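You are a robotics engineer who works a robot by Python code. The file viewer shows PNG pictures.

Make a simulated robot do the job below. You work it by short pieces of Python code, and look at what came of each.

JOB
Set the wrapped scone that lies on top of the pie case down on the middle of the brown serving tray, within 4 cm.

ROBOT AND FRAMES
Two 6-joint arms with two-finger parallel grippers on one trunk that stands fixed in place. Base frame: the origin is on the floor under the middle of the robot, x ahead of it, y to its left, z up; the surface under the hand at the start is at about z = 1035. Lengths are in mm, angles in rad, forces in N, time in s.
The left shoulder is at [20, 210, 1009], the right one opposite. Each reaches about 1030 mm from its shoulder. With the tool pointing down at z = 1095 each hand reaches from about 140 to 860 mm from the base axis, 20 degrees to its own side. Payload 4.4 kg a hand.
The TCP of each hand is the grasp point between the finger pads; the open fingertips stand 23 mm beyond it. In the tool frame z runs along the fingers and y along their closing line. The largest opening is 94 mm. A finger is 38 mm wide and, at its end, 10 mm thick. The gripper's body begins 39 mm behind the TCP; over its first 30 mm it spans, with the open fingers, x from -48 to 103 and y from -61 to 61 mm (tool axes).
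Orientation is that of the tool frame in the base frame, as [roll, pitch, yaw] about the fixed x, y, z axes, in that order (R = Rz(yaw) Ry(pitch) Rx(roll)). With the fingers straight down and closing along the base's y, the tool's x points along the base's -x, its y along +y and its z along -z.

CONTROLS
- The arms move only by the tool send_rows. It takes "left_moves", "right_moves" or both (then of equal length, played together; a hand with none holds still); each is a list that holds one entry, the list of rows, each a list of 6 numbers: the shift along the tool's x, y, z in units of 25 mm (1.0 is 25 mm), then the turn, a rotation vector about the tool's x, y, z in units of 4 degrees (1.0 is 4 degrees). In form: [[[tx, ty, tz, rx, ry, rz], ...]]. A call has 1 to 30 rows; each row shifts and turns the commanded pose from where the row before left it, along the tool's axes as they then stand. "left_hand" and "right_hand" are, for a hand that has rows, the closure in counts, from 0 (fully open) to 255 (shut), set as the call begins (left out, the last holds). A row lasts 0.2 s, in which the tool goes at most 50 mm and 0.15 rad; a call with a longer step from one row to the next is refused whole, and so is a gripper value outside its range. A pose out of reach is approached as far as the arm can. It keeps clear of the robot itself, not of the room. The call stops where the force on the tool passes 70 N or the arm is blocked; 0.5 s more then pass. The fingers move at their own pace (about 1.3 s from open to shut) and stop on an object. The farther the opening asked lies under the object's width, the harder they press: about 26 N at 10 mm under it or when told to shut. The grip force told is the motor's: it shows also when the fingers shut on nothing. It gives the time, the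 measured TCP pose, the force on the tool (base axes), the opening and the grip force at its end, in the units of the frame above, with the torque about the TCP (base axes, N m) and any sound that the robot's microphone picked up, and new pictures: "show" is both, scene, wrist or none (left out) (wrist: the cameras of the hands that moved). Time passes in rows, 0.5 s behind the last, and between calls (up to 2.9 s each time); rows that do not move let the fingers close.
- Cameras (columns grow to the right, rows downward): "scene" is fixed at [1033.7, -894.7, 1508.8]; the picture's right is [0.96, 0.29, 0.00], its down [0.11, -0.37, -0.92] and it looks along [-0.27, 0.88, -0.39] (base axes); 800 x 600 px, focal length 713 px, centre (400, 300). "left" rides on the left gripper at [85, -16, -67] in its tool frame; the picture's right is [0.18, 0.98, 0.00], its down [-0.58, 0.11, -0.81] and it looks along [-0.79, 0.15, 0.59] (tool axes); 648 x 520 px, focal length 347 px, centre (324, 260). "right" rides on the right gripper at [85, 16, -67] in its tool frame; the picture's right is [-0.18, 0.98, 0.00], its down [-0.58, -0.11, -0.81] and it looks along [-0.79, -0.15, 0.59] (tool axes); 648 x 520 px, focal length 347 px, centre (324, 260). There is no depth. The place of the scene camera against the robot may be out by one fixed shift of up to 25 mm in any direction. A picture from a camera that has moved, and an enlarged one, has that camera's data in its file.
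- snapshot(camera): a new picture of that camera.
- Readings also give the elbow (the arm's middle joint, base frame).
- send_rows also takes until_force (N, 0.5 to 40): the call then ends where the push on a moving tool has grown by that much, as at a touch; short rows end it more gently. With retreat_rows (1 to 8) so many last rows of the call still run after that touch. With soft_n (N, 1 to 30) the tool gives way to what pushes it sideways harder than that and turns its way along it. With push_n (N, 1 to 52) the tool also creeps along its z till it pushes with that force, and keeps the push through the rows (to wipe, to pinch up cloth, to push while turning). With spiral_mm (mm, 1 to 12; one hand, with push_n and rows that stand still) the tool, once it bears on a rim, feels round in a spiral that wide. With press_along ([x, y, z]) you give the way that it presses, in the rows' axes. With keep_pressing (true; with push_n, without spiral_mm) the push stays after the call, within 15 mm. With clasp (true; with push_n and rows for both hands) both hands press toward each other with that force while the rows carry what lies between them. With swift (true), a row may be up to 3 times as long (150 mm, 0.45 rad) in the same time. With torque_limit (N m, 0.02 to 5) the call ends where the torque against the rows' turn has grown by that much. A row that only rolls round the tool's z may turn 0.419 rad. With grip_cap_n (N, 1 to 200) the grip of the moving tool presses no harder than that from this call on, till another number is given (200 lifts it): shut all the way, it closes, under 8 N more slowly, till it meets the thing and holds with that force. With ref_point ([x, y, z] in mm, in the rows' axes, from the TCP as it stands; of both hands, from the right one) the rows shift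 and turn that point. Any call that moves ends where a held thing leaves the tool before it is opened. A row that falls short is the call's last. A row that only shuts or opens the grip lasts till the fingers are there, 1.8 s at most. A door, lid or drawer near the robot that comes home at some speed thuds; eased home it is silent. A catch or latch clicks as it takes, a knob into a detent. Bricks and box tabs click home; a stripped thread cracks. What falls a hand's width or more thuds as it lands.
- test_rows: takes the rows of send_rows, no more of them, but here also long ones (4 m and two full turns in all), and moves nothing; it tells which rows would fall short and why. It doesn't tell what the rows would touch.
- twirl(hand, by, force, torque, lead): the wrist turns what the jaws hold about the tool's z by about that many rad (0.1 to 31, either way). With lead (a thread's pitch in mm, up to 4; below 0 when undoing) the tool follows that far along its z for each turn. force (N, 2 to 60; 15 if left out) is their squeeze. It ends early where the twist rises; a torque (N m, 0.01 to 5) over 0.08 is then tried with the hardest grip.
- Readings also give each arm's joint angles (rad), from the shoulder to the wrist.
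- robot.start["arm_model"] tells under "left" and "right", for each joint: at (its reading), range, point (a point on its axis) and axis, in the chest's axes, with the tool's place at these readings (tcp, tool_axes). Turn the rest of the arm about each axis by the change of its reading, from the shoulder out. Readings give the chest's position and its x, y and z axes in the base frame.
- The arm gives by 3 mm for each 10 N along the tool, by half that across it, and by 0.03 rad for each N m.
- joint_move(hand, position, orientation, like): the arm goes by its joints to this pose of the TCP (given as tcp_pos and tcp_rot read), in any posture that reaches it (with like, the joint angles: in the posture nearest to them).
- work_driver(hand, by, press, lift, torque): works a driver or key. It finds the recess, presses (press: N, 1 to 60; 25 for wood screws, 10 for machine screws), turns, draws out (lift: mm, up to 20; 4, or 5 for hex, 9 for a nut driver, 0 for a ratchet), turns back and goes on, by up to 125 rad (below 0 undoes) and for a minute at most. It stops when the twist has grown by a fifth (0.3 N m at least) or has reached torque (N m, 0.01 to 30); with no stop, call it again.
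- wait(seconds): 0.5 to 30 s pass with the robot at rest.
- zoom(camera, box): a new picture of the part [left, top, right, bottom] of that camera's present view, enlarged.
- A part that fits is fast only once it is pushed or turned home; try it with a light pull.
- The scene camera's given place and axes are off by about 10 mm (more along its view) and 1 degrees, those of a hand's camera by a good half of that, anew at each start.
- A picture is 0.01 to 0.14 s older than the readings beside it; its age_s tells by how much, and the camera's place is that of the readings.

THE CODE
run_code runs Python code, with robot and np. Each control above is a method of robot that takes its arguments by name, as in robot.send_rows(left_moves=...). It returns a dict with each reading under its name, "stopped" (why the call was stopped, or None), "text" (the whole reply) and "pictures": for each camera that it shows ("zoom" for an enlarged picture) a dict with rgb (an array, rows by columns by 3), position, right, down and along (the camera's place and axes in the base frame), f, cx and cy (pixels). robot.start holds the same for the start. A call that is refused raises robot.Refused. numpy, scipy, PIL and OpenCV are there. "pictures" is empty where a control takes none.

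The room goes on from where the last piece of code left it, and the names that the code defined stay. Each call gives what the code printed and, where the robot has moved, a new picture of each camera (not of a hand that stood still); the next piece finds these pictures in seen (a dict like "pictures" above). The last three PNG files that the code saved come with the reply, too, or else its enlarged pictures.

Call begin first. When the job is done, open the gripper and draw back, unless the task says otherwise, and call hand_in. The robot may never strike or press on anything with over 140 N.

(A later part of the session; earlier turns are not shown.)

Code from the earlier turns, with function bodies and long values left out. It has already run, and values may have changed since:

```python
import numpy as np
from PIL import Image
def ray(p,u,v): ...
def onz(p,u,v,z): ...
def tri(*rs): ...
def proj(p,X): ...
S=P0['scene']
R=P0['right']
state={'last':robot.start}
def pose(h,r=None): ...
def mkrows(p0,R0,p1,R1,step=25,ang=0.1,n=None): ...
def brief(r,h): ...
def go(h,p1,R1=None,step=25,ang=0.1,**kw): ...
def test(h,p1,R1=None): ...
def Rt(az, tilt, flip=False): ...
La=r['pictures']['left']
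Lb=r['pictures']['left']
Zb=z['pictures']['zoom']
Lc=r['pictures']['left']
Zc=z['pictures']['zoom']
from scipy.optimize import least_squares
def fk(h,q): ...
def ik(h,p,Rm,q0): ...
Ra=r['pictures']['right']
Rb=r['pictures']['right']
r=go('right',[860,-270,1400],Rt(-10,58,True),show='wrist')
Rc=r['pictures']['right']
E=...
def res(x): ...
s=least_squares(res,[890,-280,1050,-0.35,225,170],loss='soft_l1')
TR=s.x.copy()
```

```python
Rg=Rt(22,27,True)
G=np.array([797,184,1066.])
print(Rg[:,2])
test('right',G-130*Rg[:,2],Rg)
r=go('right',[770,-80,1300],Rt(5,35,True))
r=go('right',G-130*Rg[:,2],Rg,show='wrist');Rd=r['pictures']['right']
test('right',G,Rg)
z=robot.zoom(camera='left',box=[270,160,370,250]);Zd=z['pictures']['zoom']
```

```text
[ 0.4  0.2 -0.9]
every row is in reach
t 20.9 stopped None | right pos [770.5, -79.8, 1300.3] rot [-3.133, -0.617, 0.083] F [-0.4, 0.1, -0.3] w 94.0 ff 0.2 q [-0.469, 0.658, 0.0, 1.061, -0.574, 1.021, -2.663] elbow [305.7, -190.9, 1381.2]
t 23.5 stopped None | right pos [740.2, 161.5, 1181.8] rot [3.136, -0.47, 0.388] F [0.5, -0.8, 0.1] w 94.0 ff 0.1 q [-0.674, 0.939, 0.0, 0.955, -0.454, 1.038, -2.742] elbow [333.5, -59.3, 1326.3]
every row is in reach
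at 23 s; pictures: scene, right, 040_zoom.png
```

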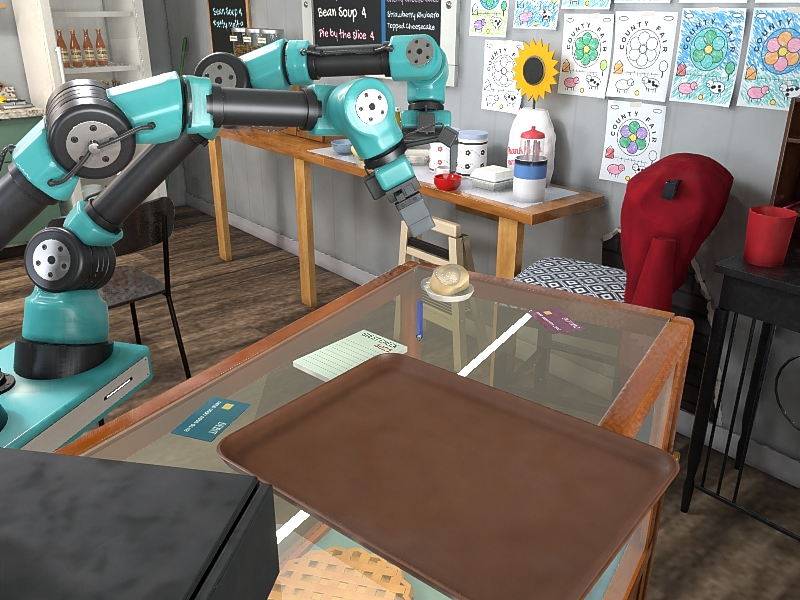

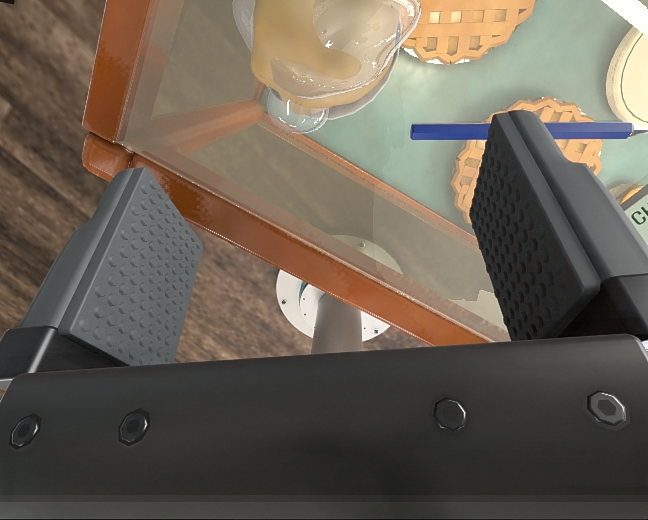

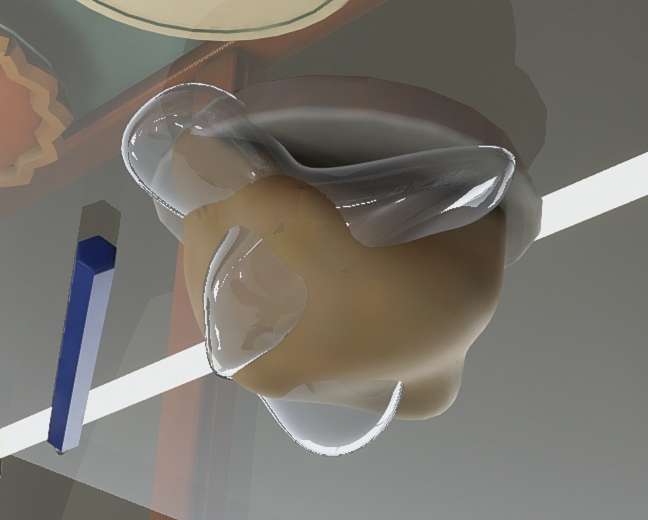

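```python
print('pen end L',tri(ray(La,244.5,149),ray(Lb,234,65),ray(Lc,272,163),ray(Zd,97,254)))
print('pen end L+R',tri(ray(Rd,411.5,132),ray(Zd,97,254)))
print('f1',tri(ray(Zb,485,260),ray(Zc,336,120),ray(Zd,278,229)))
print('f2',tri(ray(Zb,390,170),ray(Zc,232,160),ray(Zd,205,213)))
print('f3',tri(ray(Zb,163,403),ray(Zc,347,468),ray(Zd,310,388)))
print('wrap tip',tri(ray(Zb,538,365),ray(Zc,575,72),ray(Zd,513,153)))
print('top knob',tri(ray(Zb,235,490),ray(Zc,468,465),ray(Zd,448,410)))
print('top wrap',tri(ray(Zb,100,420),ray(Zc,345,520),ray(Zd,335,455)))
r=go('right',pose('right')[0]+[35,14,0],Rt(22,36,True),show='wrist');Re=r['pictures']['right']
```

```text
pen end L (array([ 762.2,  121.3, 1033.2]), [0.9, 1.6, 0.9, 1.8])
pen end L+R (array([ 765.9,  120.8, 1033.6]), [2.3, 2.3])
f1 (array([ 772.3,  211.2, 1063.5]), [1.3, 0.7, 0.9])
f2 (array([ 764. ,  191.1, 1053.5]), [1.5, 0.5, 1.2])
f3 (array([ 809.4,  153.8, 1070.5]), [0.7, 3.3, 3.9])
wrap tip (array([ 808. ,  233.8, 1047.1]), [3.4, 1.4, 2.5])
top knob (array([ 830.5,  170.5, 1074. ]), [1.8, 1.0, 0.9])
top wrap (array([ 816.6,  142.9, 1076.1]), [3.5, 2.7, 3.2])
t 24.4 stopped None | right pos [775.3, 175.7, 1182.4] rot [-3.136, -0.628, 0.385] F [-0.4, -0.3, 1.0] w 94.0 ff 0.0 q [-0.658, 0.979, 0.0, 0.92, -0.522, 0.88, -2.709] elbow [345.8, -48.1, 1307.9]
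at 24 s; pictures: scene, right
```

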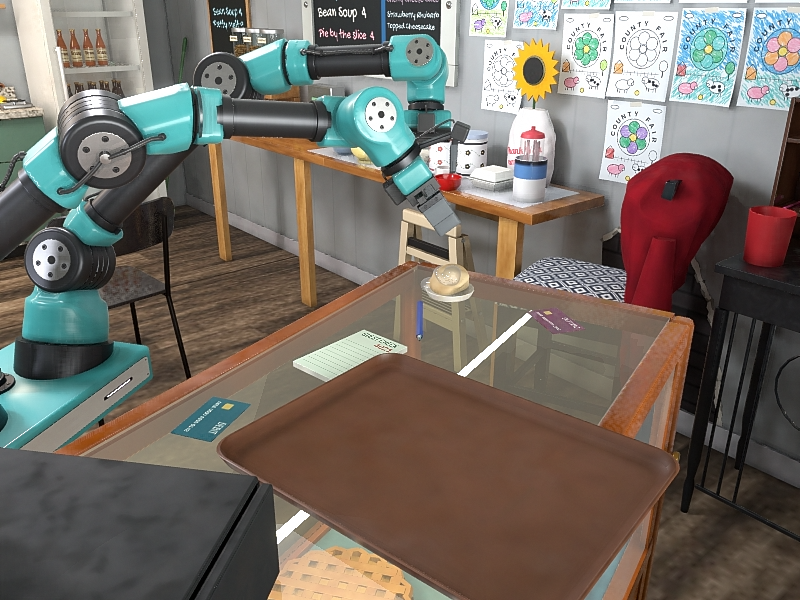

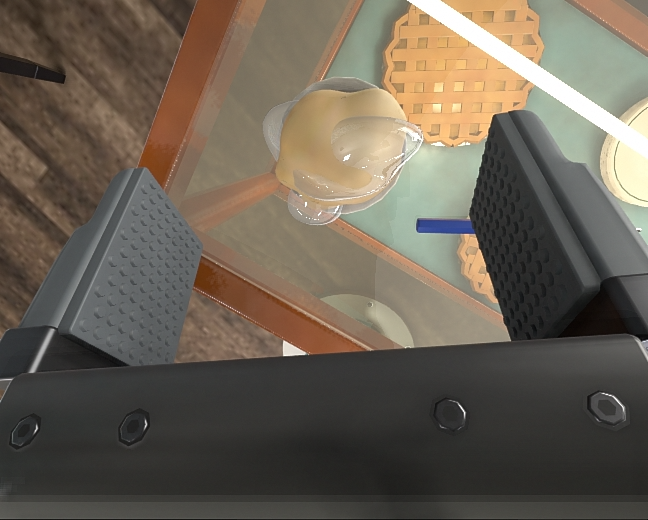

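```python
import cv2
z=robot.zoom(camera='right',box=[235,60,455,236]);Ze=z['pictures']['zoom']
def rect(p,c,zz,half=70,sc=5,az=0,step=10):
    a=np.radians(az);ex=np.array([np.cos(a),np.sin(a),0]);ey=np.array([-np.sin(a),np.cos(a),0])
    n=int(2*half*sc);j,i=np.meshgrid(np.arange(n),np.arange(n))
    X=np.array([c[0],c[1],zz])+((half-i/sc)[...,None])*ex+((half-j/sc)[...,None])*ey
    d=X-p['position'];w=d@p['along']
    u=p['cx']+p['f']*(d@p['right'])/w-.5;v=p['cy']+p['f']*(d@p['down'])/w-.5
    im=cv2.remap(np.ascontiguousarray(p['rgb']),u.astype('f4'),v.astype('f4'),cv2.INTER_LINEAR)
    ov=im.copy()
    for k in range(-(half//step)*step,half+1,step):
        t=int((half-k)*sc);col=(255,0,0) if k==0 else (255,255,255)
        cv2.line(ov,(t,0),(t,n),col,1);cv2.line(ov,(0,t),(n,t),col,1)
    im=cv2.addWeighted(im,.6,ov,.4,0)
    return im
print(Ze['position'])
Image.fromarray(rect(Ze,[797,184],1056,az=22)).save('top.png')
Image.fromarray(Ze['rgb']).save('Ze.png')
print('pen end R',tri(ray(Rd,411.5,132),ray(Re,416.5,226)))
```

```text
[ 808.3  170.8 1287.5]
pen end R (array([ 773.1,  131.4, 1091.4]), [0.3, 0.3])
at 24 s; pictures: top.png, Ze.png
```

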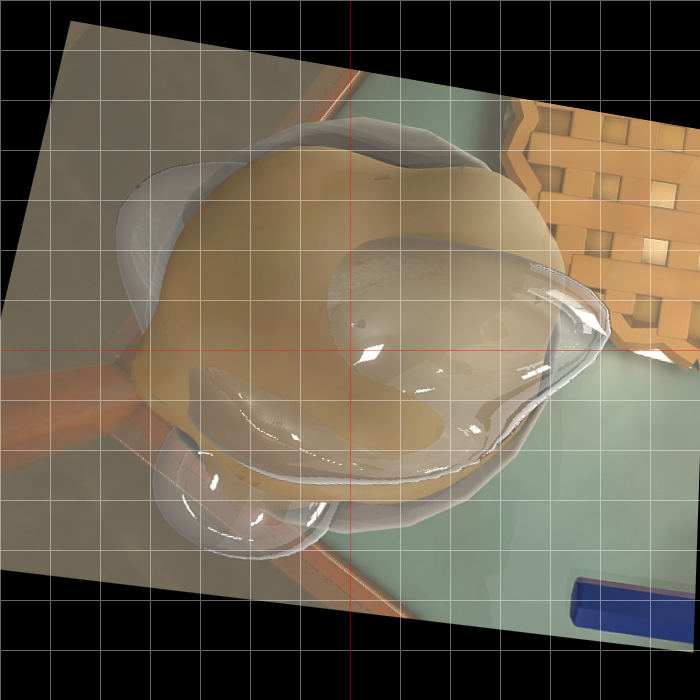

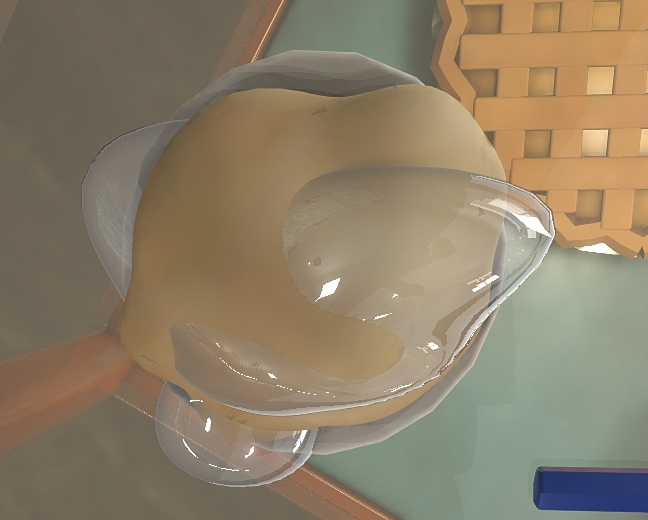

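```python
r=go('right',[700,-120,1260],Rt(5,30,True))
RL=Rt(-55,0)
GL=np.array([801.,185.,1068.])
test('left',[770,230,1170],RL)
r=go('left',[765,235,1165],RL)
test('left',GL+[0,0,55],RL)
r=go('left',GL+[0,0,55],RL,step=15,show='wrist');Le=r['pictures']['left']
z=robot.zoom(camera='scene',box=[385,205,515,310]);Zs2=z['pictures']['zoom']
```

```text
t 27.4 stopped None | right pos [699.8, -120.4, 1260.2] rot [3.14, -0.524, 0.085] F [0.0, -0.7, -0.3] w 94.0 ff 0.0 q [-0.443, 0.473, 0.0, 1.431, -0.586, 0.937, -2.595] elbow [245.2, -244.8, 1418.8]
every row is in reach
t 29.7 stopped None | left pos [766.2, 236.0, 1165.0] rot [-3.141, 0.001, 2.186] F [0.5, -0.2, -0.2] w 93.9 ff 0.0 q [-0.208, 0.836, 0.0, 0.805, -0.342, 1.576, -0.738] elbow [386.5, 234.2, 1299.2]
every row is in reach
t 31.3 stopped None | left pos [798.4, 186.1, 1122.9] rot [3.142, 0.0, 2.173] F [-0.3, 0.2, 0.0] w 93.9 ff 0.1 q [-0.239, 0.986, 0.0, 0.646, -0.339, 1.593, -0.721] elbow [420.0, 195.8, 1255.0]
at 31 s; pictures: scene, right, left, 050_zoom.png
```

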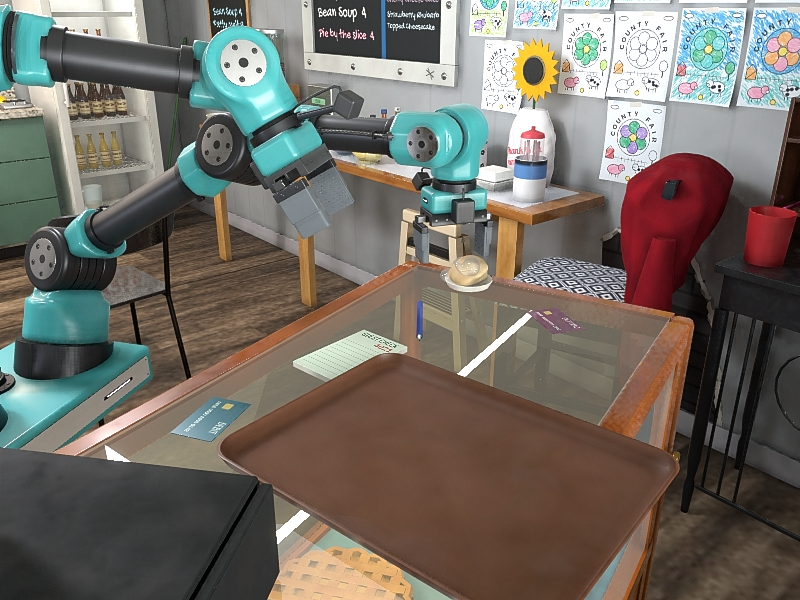

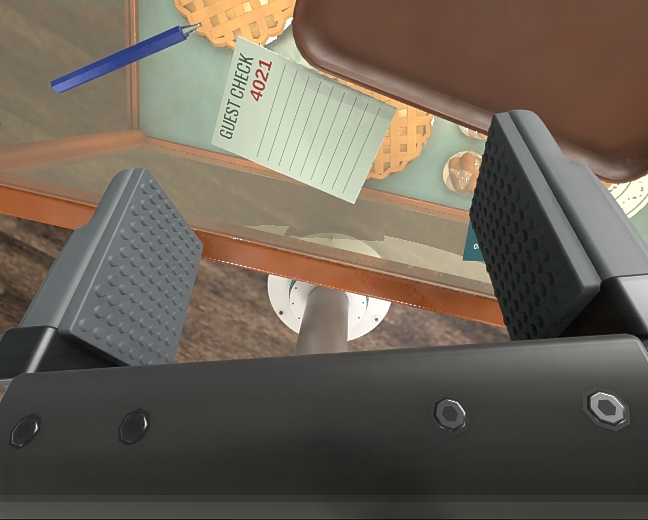

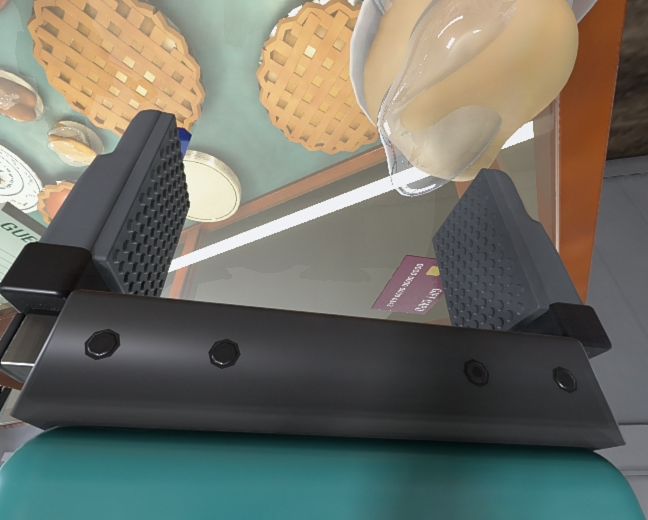

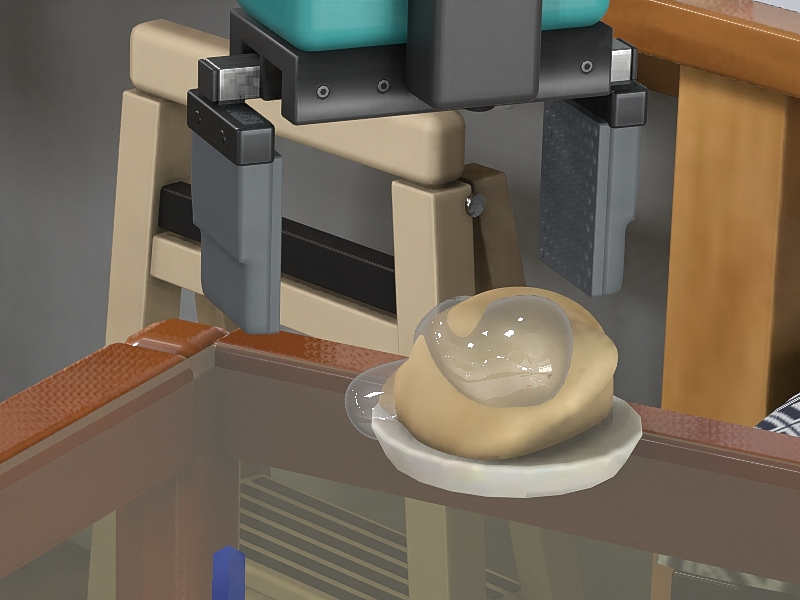

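```python
print(r['text'])
print('old',onz(S,447.5,289,1060),'new',onz(S,467,281,1060))
r=go('left',pose('left')[0]+[-8,5,35],RL,step=15)
r=go('left',[770,270,1175],RL,show='wrist');Lf=r['pictures']['left']
z=robot.zoom(camera='scene',box=[385,205,515,310]);Zs3=z['pictures']['zoom']
```

```text
t: 31.3
left_tcp_pos: [798.4, 186.1, 1122.9]
left_tcp_rot: [3.142, 0.0, 2.173]
left_force: [-0.3, 0.2, 0.0]
left_torque: [-0.01, -0.02, 0.0]
left_width: 93.9
left_finger_force: 0.1
left_joint angles: [-0.239, 0.986, 0.0, 0.646, -0.339, 1.593, -0.721]
left_elbow: [420.0, 195.8, 1255.0]
right_tcp_pos: [699.8, -120.2, 1260.6]
right_tcp_rot: [3.138, -0.526, 0.086]
right_force: [0.4, 0.0, -0.4]
right_torque: [-0.01, 0.0, -0.02]
right_width: 94.0
right_finger_force: 0.0
right_joint angles: [-0.443, 0.475, 0.0, 1.429, -0.588, 0.937, -2.595]
right_elbow: [245.2, -244.8, 1418.8]
left joints allow a turn about the tool's z of: [2.269, -3.665]
chest position: [-0.0, 0.7, 1008.2]
chest axes: [[1.0, 0.0, 0.0], [0.0, 1.0, 0.0], [0.0, 0.0, 1.0]]
old [ 789.2  199.6 1060. ] new [ 813.2  245.7 1060. ]
t 32.4 stopped None | left pos [791.9, 190.4, 1157.2] rot [-3.142, 0.001, 2.183] F [0.6, -0.7, 0.0] w 93.9 ff 0.2 q [-0.251, 0.977, 0.0, 0.572, -0.34, 1.676, -0.728] elbow [419.0, 189.8, 1256.8]
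t 33.8 stopped None | left pos [769.9, 270.9, 1175.9] rot [-3.142, 0.001, 2.183] F [0.2, 0.3, -0.9] w 93.9 ff 0.0 q [-0.169, 0.855, 0.0, 0.705, -0.344, 1.639, -0.803] elbow [395.7, 243.5, 1290.7]
at 34 s; pictures: scene, left, 054_zoom.png
```

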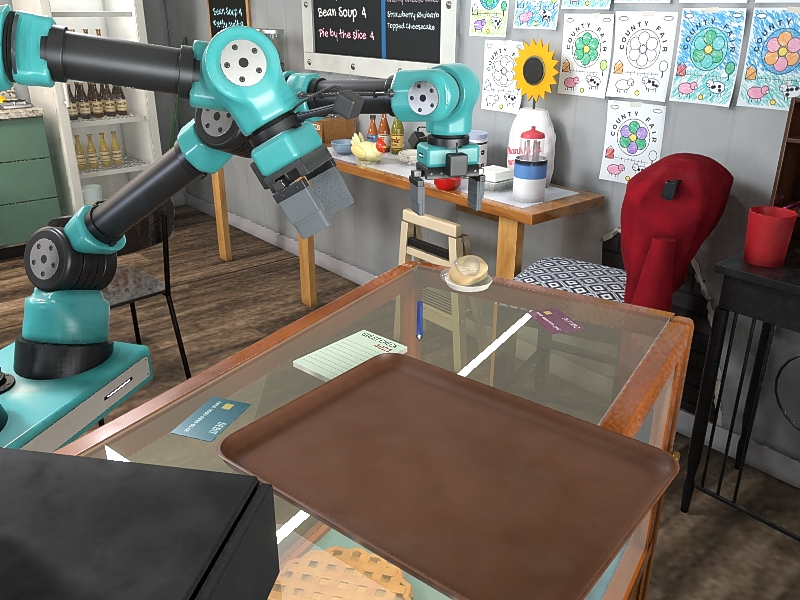

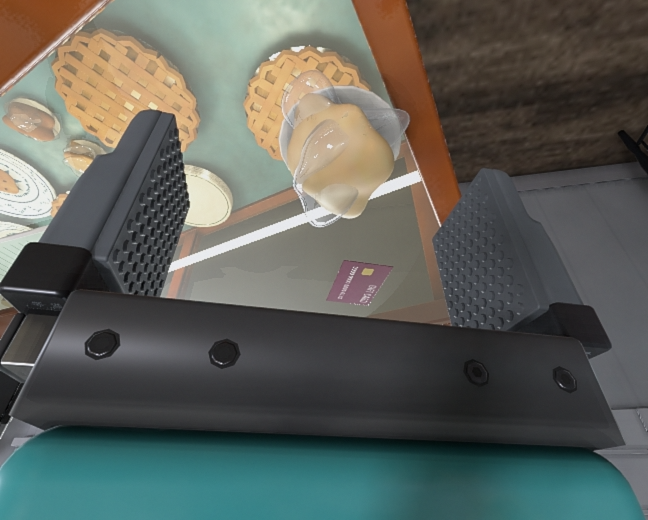

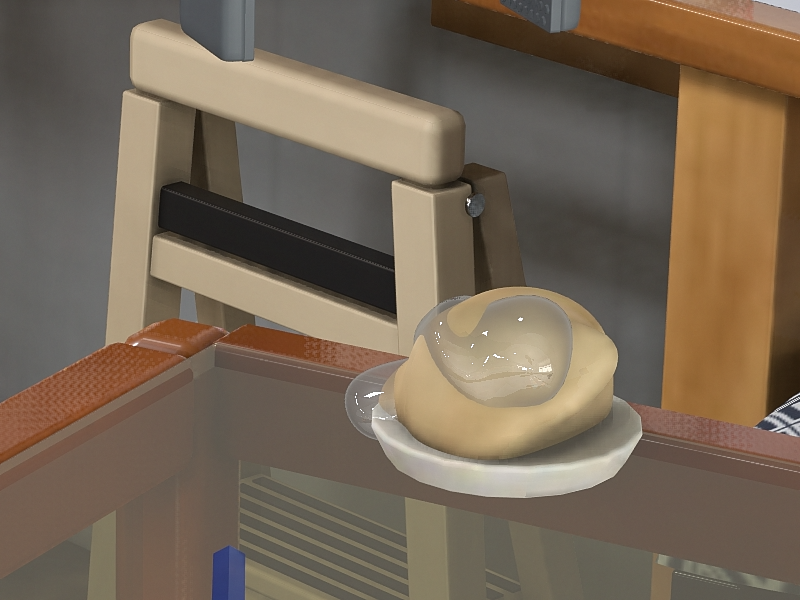

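```python
z=robot.zoom(camera='left',box=[240,60,450,230]);Zf=z['pictures']['zoom']
Image.fromarray(Zf['rgb']).save('Zf.png')
a=rect(Zf,[822,230],1040,az=0,sc=4);b=rect(Zc,[798,184],1040,az=0,sc=4)
Image.fromarray(np.hstack([a,b])).save('cmp.png')
```

```text
at 34 s; pictures: Zf.png, cmp.png
```

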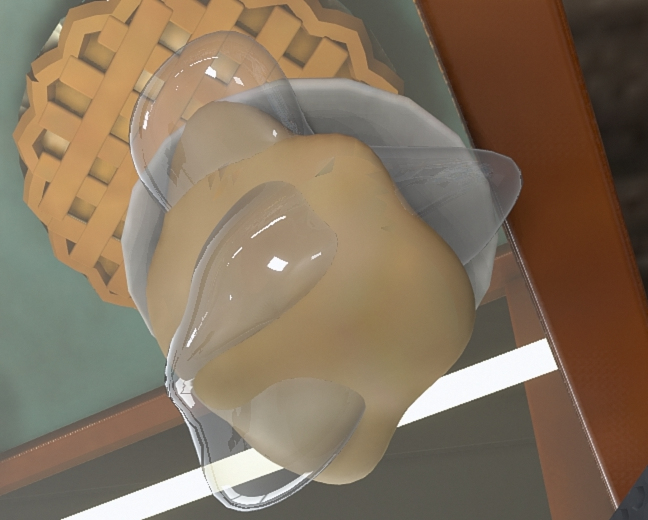

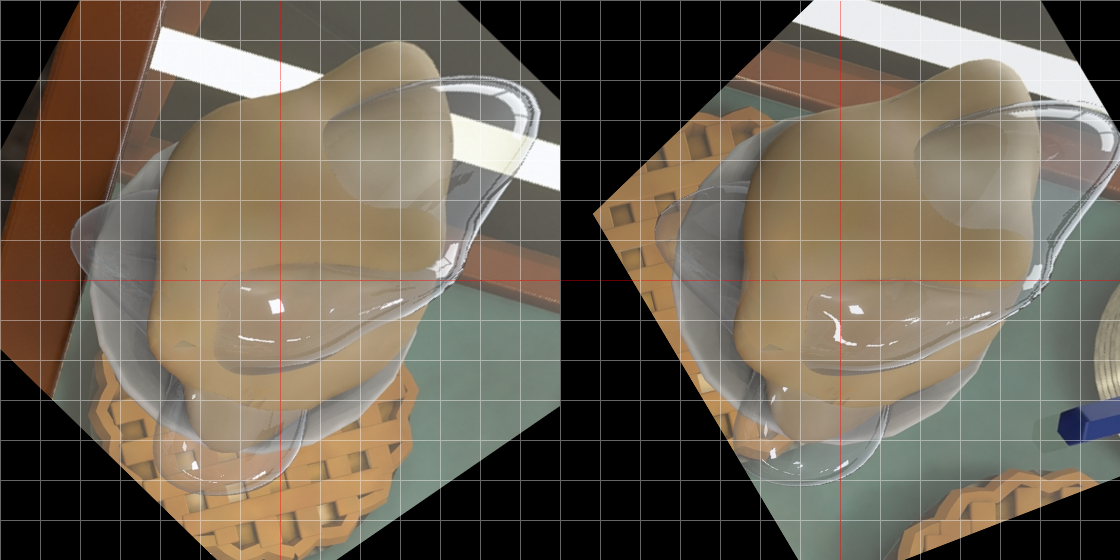

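```python
rimf=[(121,243),(133,186),(128,290),(300,79),(352,79),(405,97),(455,133),(497,240),(491,285),(476,310),(228,97)]
def res(x):
    return [np.linalg.norm(onz(Zf,u,v,1038.4)[:2]-x[:2])-x[2] for u,v in rimf]
s=least_squares(res,[822,230,42]);print(s.x,np.array(res(s.x)))
print('f1',onz(Zf,324,170,1063),'was 772.5 211.2; f2',onz(Zf,216,176,1053),'was 764 191')
C1=s.x[:2]
for tilt in (0,5,10):
  for az in (-55,):
    for zz in (1068,1125):
        q,e=ik('left',np.r_[C1+[3,1.5],zz],Rt(az,tilt),state['last']['left_joint angles']);print(tilt,zz,np.round(q,2).tolist(),round(e,1))
```

```text
[821.1 235.3  41.9] [-0.   0.2 -0.1 -0.2  0.3  0.  -0.1 -0.2  0.5 -0.2 -0.1]
f1 [ 794.8  262.2 1063. ] was 772.5 211.2; f2 [ 785.9  242.6 1053. ] was 764 191
0 1068 [-0.15, 1.07, 0.0, 0.56, -0.35, 1.57, -0.8] 0.0
0 1125 [-0.18, 1.14, 0.0, 0.26, -0.36, 1.78, -0.85] 7.4
5 1068 [-0.14, 1.02, 0.0, 0.65, -0.28, 1.46, -0.8] 0.0
5 1125 [-0.17, 1.14, 0.0, 0.25, -0.29, 1.74, -0.86] 1.0
10 1068 [-0.13, 0.97, 0.0, 0.73, -0.22, 1.37, -0.81] 0.0
10 1125 [-0.15, 1.02, 0.0, 0.49, -0.22, 1.57, -0.83] 0.0
at 34 s; pictures: none, as the robot has not moved
```

```python
RL=Rt(-55,10);GL=np.array([823.5,238.,1068.])
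H=GL-58*RL[:,2];print(H)
test('left',H,RL)
r=go('left',H+[-10,5,20],RL,step=15)
r=go('left',H,RL,step=8,until_force=4,show='wrist');Lg=r['pictures']['left']
z=robot.zoom(camera='scene',box=[400,205,530,310]);Zs4=z['pictures']['zoom']
```

```text
[ 817.7  246.3 1125.1]
every row is in reach
t 35.1 stopped None | left pos [806.8, 250.3, 1146.7] rot [3.139, 0.175, 2.182] F [-0.5, -0.3, -0.7] w 93.9 ff 0.1 q [-0.148, 0.929, 0.0, 0.611, -0.218, 1.531, -0.829] elbow [415.0, 237.5, 1262.1]
t 36.6 stopped None | left pos [819.0, 246.3, 1124.8] rot [3.139, 0.175, 2.182] F [-0.3, 0.3, 0.0] w 93.9 ff 0.0 q [-0.141, 0.972, 0.0, 0.578, -0.218, 1.518, -0.833] elbow [426.1, 231.2, 1244.4]
at 37 s; pictures: scene, left, 060_zoom.png
```

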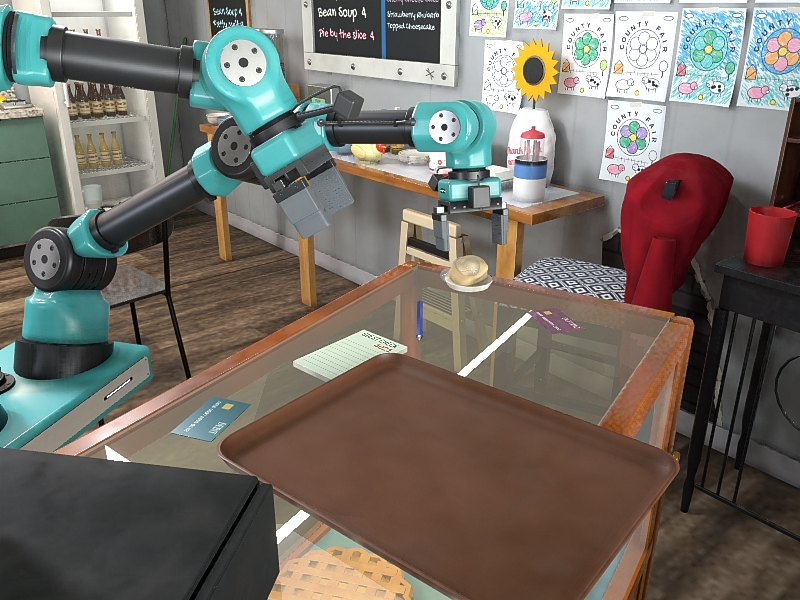

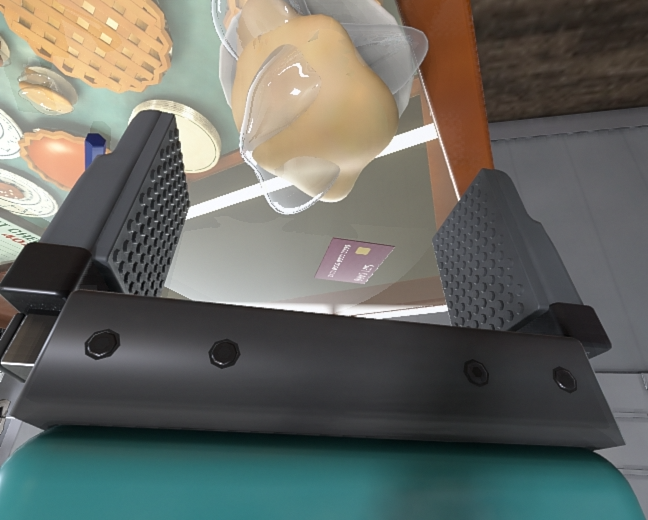

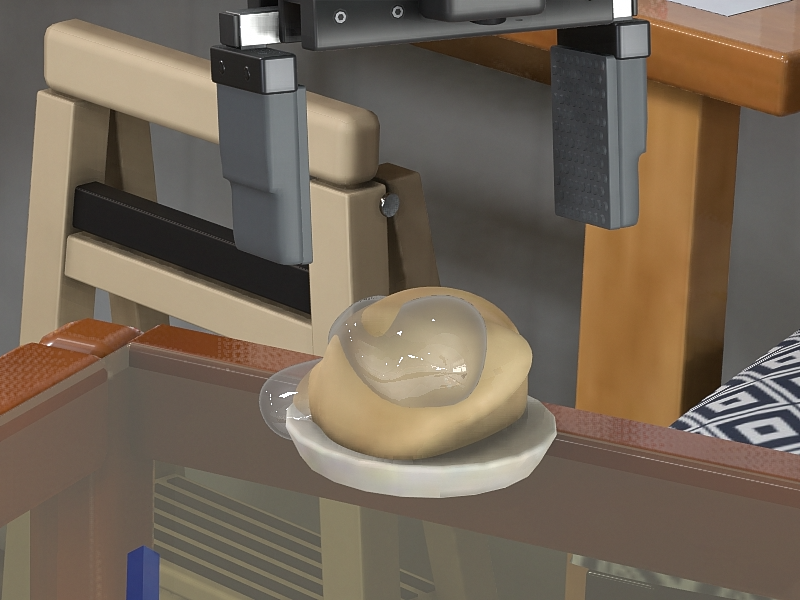

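```python
p,Rm=pose('left')
def corners(p,Rm,w=47,zz=23): return {(sx,sy):p+Rm@np.array([19*sx,w*sy,zz]) for sx in(1,-1) for sy in(1,-1)}
for k,X in corners(p,Rm).items():print(k,'scene',proj(Zs4,X),'left',proj(Lg,X))
for k,X in corners(GL,RL).items():print(k,'G scene',proj(Zs4,X),'left',proj(Lg,X))
print('liner centre',proj(Zs4,[821,235.3,1039]), 'f1',onz(Lg,322,38,1063))
ze=robot.zoom(camera='left',box=[130,0,530,300])
```

```text
(1, 1) scene [557.7 283.3] left [474.8 177.6]
(1, -1) scene [272.2 316.3] left [175.2 130.2]
(-1, 1) scene [612.6 301.3] left [426.4 248.1]
(-1, -1) scene [319.8 335.8] left [190.9 219.2]
(1, 1) G scene [558.2 466.9] left [438.   85.6]
(1, -1) G scene [275.7 502.8] left [209.5  40.7]
(-1, 1) G scene [612.4 490.1] left [404.9 158.4]
(-1, -1) G scene [322.8 527.6] left [215.7 128. ]
liner centre [427.5 513.5] f1 [ 797.1  264.6 1063. ]
at 37 s; pictures: 062_zoom.png
```

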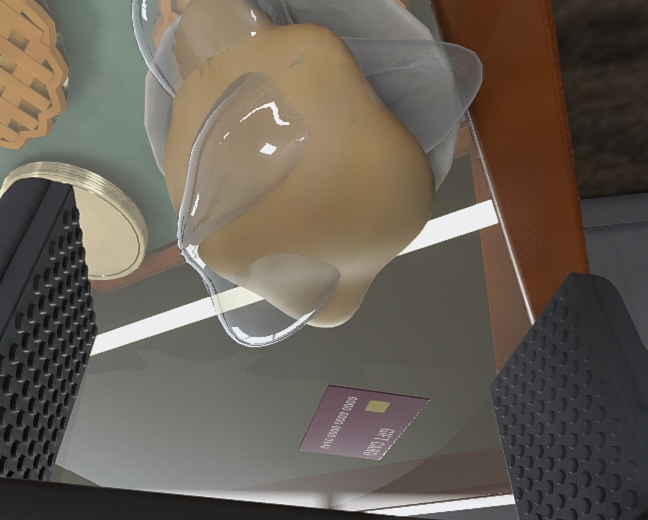

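```python
GL=np.array([823.,238.,1073.])
r=go('left',GL,RL,step=6,until_force=3,show='wrist');Lh=r['pictures']['left']
z=robot.zoom(camera='scene',box=[400,205,530,310]);Zs5=z['pictures']['zoom']
```

```text
t 39.1 stopped None | left pos [821.1, 238.1, 1072.1] rot [-3.137, 0.173, 2.186] F [0.0, 0.1, -0.6] w 93.9 ff 0.1 q [-0.127, 0.967, 0.0, 0.728, -0.218, 1.381, -0.812] elbow [423.9, 241.7, 1242.5]
at 39 s; pictures: scene, left, 064_zoom.png
```

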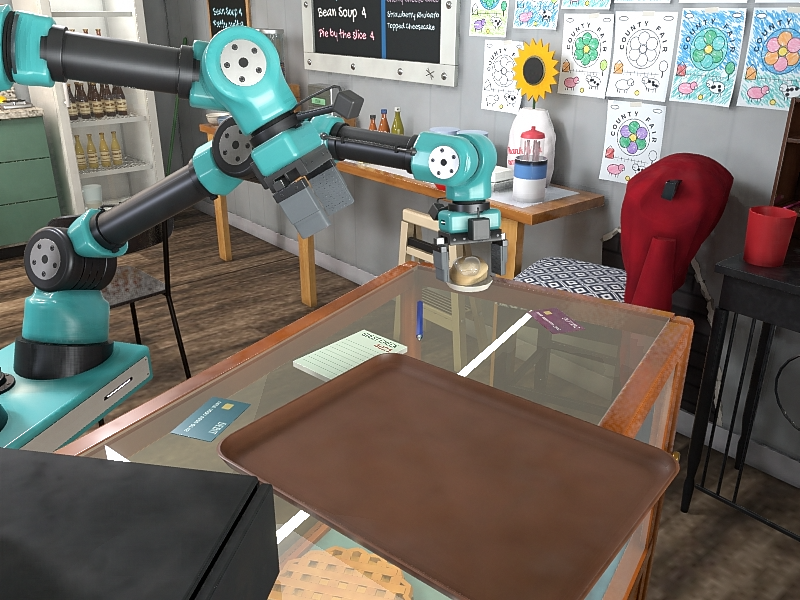

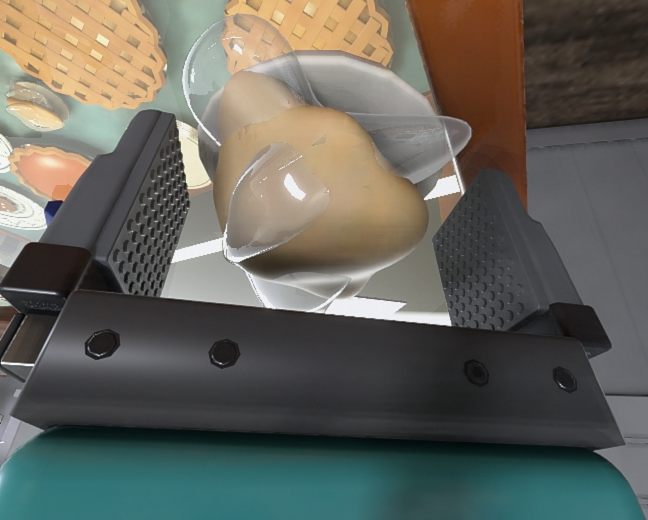

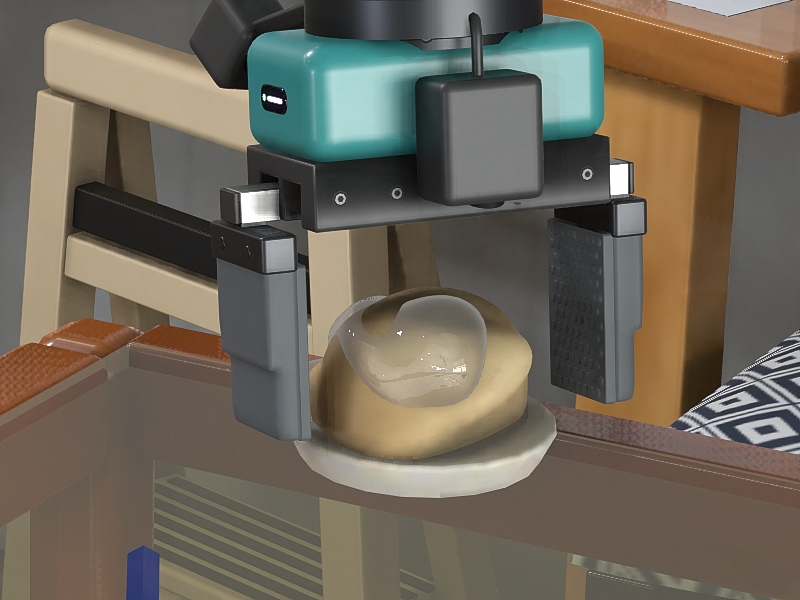

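```python
def hold(h,n=8,**kw):
    r=robot.send_rows(**{h+'_moves':[[[0]*6]*n]},**kw);state['last']={**state['last'],**r};brief(state['last'],h);return r
r=go('left',pose('left')[0]+[0.5,0,-1.5],RL,until_force=3)
r=hold('left',10,left_hand=255,grip_cap_n=10)
z=robot.zoom(camera='scene',box=[400,205,530,310])
```

```text
t 39.9 stopped None | left pos [821.5, 237.5, 1070.6] rot [-3.141, 0.176, 2.182] F [-0.2, -0.3, 0.1] w 93.9 ff 0.0 q [-0.127, 0.963, 0.0, 0.74, -0.222, 1.368, -0.812] elbow [426.1, 240.6, 1247.4]
t 44.2 stopped None | left pos [821.0, 237.2, 1070.7] rot [-3.141, 0.179, 2.176] F [0.7, -1.2, 0.4] w 60.2 ff 9.5 q [-0.127, 0.962, 0.0, 0.744, -0.218, 1.367, -0.819] elbow [426.1, 240.6, 1247.4]
at 44 s; pictures: scene, left, 068_zoom.png
```

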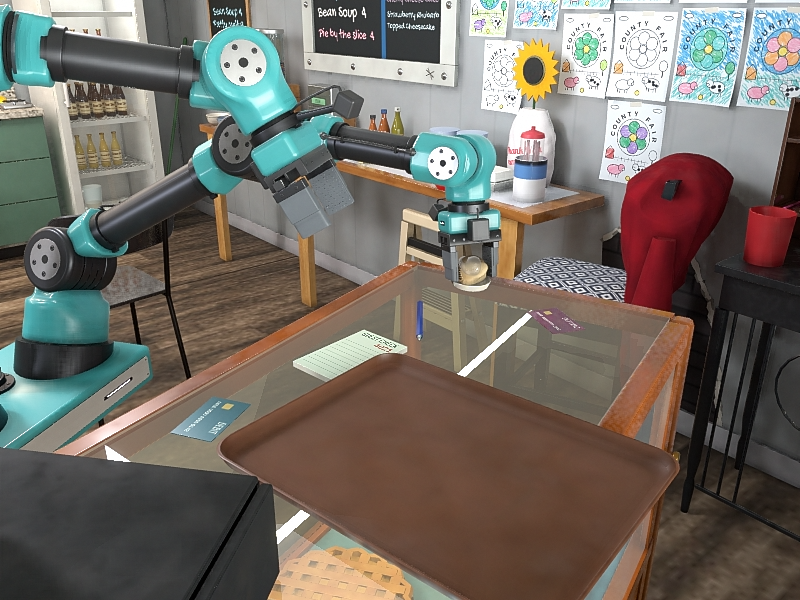

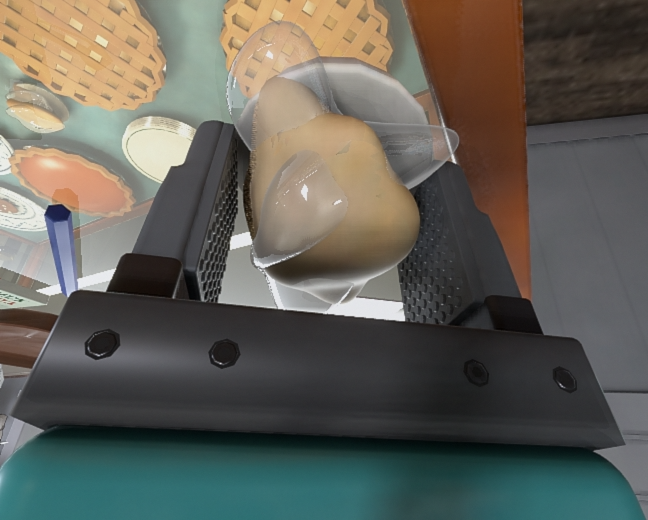

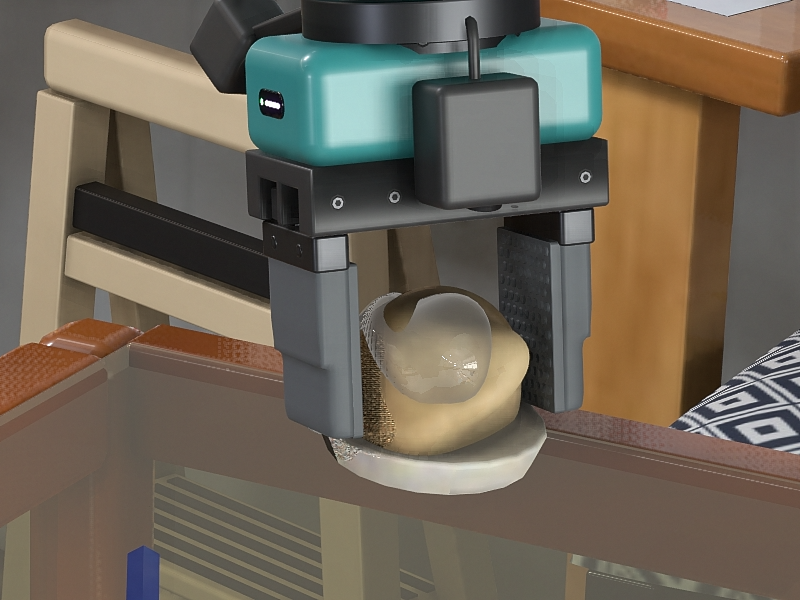

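```python
print(r['text'])
r=hold('left',8,left_hand=255,grip_cap_n=4)
print(r['text'])
z=robot.zoom(camera='scene',box=[400,205,530,310])
```

```text
t: 44.2
left_tcp_pos: [821.0, 237.2, 1070.7]
left_tcp_rot: [-3.141, 0.179, 2.176]
left_force: [0.7, -1.2, 0.4]
left_mean force: [-0.12, -0.18, 0.48]
left_torque: [-0.03, 0.01, 0.0]
left_width: 60.2
left_finger_force: 9.5
left_joint angles: [-0.127, 0.962, 0.0, 0.744, -0.218, 1.367, -0.819]
left_elbow: [426.1, 240.6, 1247.4]
right_tcp_pos: [699.6, -120.1, 1260.7]
right_tcp_rot: [3.138, -0.526, 0.086]
right_force: [-0.6, -0.4, -0.1]
right_mean force: [0.07, 0.08, -0.03]
right_torque: [0.0, -0.01, -0.03]
right_width: 94.0
right_finger_force: 0.1
right_joint angles: [-0.443, 0.473, 0.0, 1.429, -0.588, 0.937, -2.595]
right_elbow: [245.2, -244.8, 1418.8]
left joints allow a turn about the tool's z of: [2.094, -3.84]
chest position: [-0.0, 0.7, 1008.2]
chest axes: [[1.0, 0.0, 0.0], [0.0, 1.0, 0.0], [0.0, 0.0, 1.0]]
t 45.9 stopped None | left pos [822.0, 237.5, 1070.7] rot [-3.14, 0.177, 2.178] F [0.3, 0.2, -0.3] w 60.7 ff 5.5 q [-0.127, 0.967, 0.0, 0.73, -0.218, 1.375, -0.82] elbow [425.5, 241.5, 1244.0]
t: 45.9
left_tcp_pos: [822.0, 237.5, 1070.7]
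left_tcp_rot: [-3.14, 0.177, 2.178]
left_force: [0.3, 0.2, -0.3]
left_mean force: [0.13, 0.11, 0.08]
left_torque: [0.0, 0.01, 0.02]
left_width: 60.7
left_finger_force: 5.5
left_joint angles: [-0.127, 0.967, 0.0, 0.73, -0.218, 1.375, -0.82]
left_elbow: [425.5, 241.5, 1244.0]
right_tcp_pos: [699.6, -120.1, 1260.7]
right_tcp_rot: [3.138, -0.526, 0.086]
right_force: [0.4, -0.3, -0.2]
right_mean force: [-0.06, -0.12, -0.12]
right_torque: [0.02, 0.01, 0.03]
right_width: 94.0
right_finger_force: 0.1
right_joint angles: [-0.443, 0.473, 0.0, 1.429, -0.588, 0.937, -2.595]
right_elbow: [245.2, -244.8, 1418.8]
left joints allow a turn about the tool's z of: [2.094, -3.84]
chest position: [-0.0, 0.7, 1008.2]
chest axes: [[1.0, 0.0, 0.0], [0.0, 1.0, 0.0], [0.0, 0.0, 1.0]]
at 46 s; pictures: scene, 071_zoom.png
```

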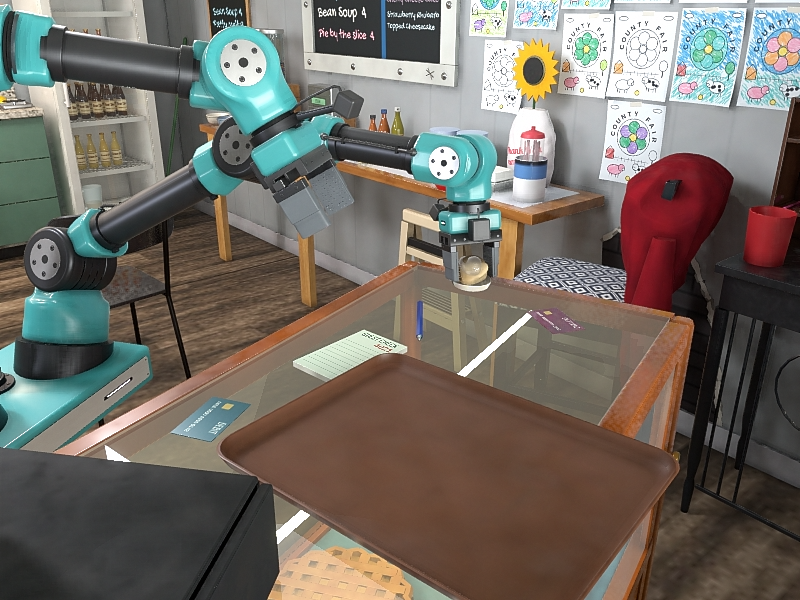

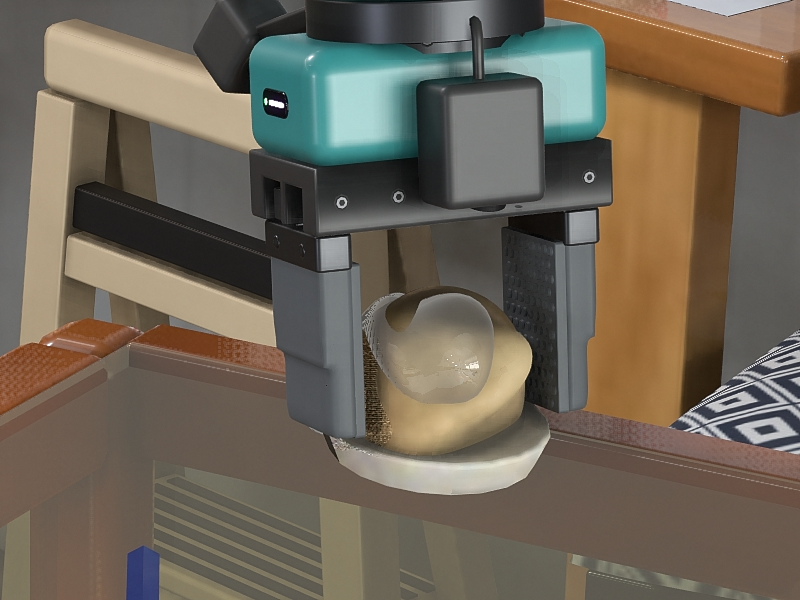

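```python
PG=pose('left')[0].copy()
r=go('left',PG+[-3,-3,20],RL,step=4)
r=hold('left',5);print(r['left_mean force'])
z=robot.zoom(camera='scene',box=[400,205,530,310])
```

```text
t 47.4 stopped None | left pos [820.6, 234.7, 1089.9] rot [-3.14, 0.179, 2.178] F [-1.2, 0.8, -1.1] w 61.1 ff 6.2 q [-0.14, 0.958, 0.0, 0.702, -0.216, 1.414, -0.815] elbow [420.8, 238.2, 1249.2]
t 48.5 stopped None | left pos [820.6, 234.6, 1089.6] rot [-3.14, 0.177, 2.178] F [0.2, 0.7, -0.6] w 61.1 ff 6.4 q [-0.14, 0.958, 0.0, 0.702, -0.216, 1.414, -0.815] elbow [420.8, 238.2, 1249.2]
[-0.18, 0.16, -0.98]
at 49 s; pictures: scene, left, 075_zoom.png
```

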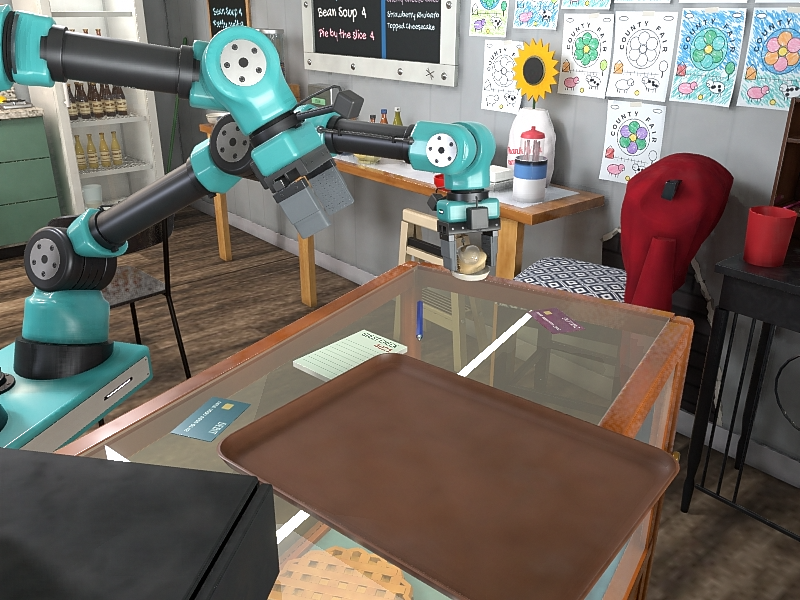

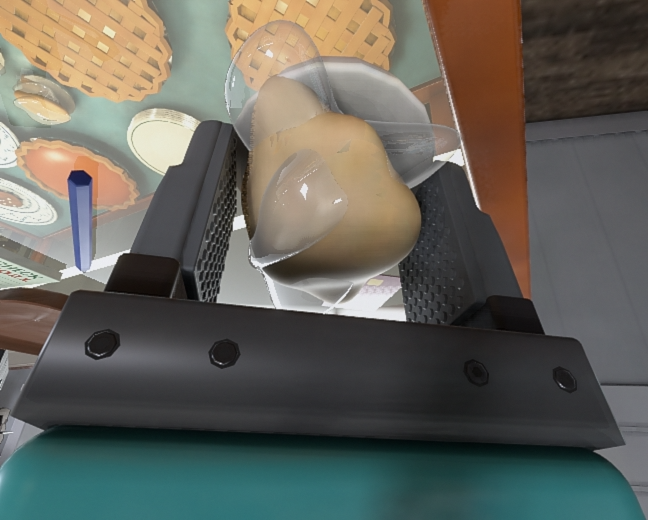

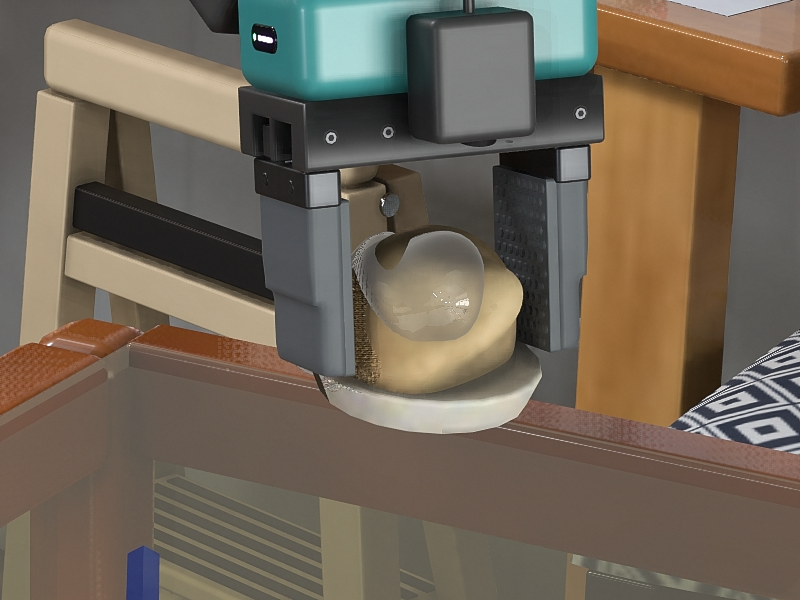

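```python
RL2=Rt(20,10.1)
test('left',[810,168,1090],RL2)
r=go('left',[812,200,1092],Rt(-18,10.1),step=8,ang=0.07)
r=go('left',[810,168,1088],RL2,step=8,ang=0.07)
z=robot.zoom(camera='scene',box=[400,215,530,320])
```

```text
every row is in reach
t 50.9 stopped None | left pos [811.1, 200.4, 1092.9] rot [3.134, 0.174, 2.829] F [0.2, 0.4, -1.3] w 61.1 ff 5.6 q [-0.204, 0.888, 0.0, 0.911, -0.346, 1.253, -0.042] elbow [401.4, 228.0, 1282.8]
t 53.3 stopped None | left pos [809.0, 168.1, 1088.5] rot [-3.142, 0.172, -2.795] F [1.0, 0.1, -0.6] w 61.1 ff 6.1 q [-0.26, 0.911, 0.0, 0.941, -0.459, 1.262, 0.712] elbow [399.5, 203.5, 1282.9]
at 53 s; pictures: scene, left, 080_zoom.png
```

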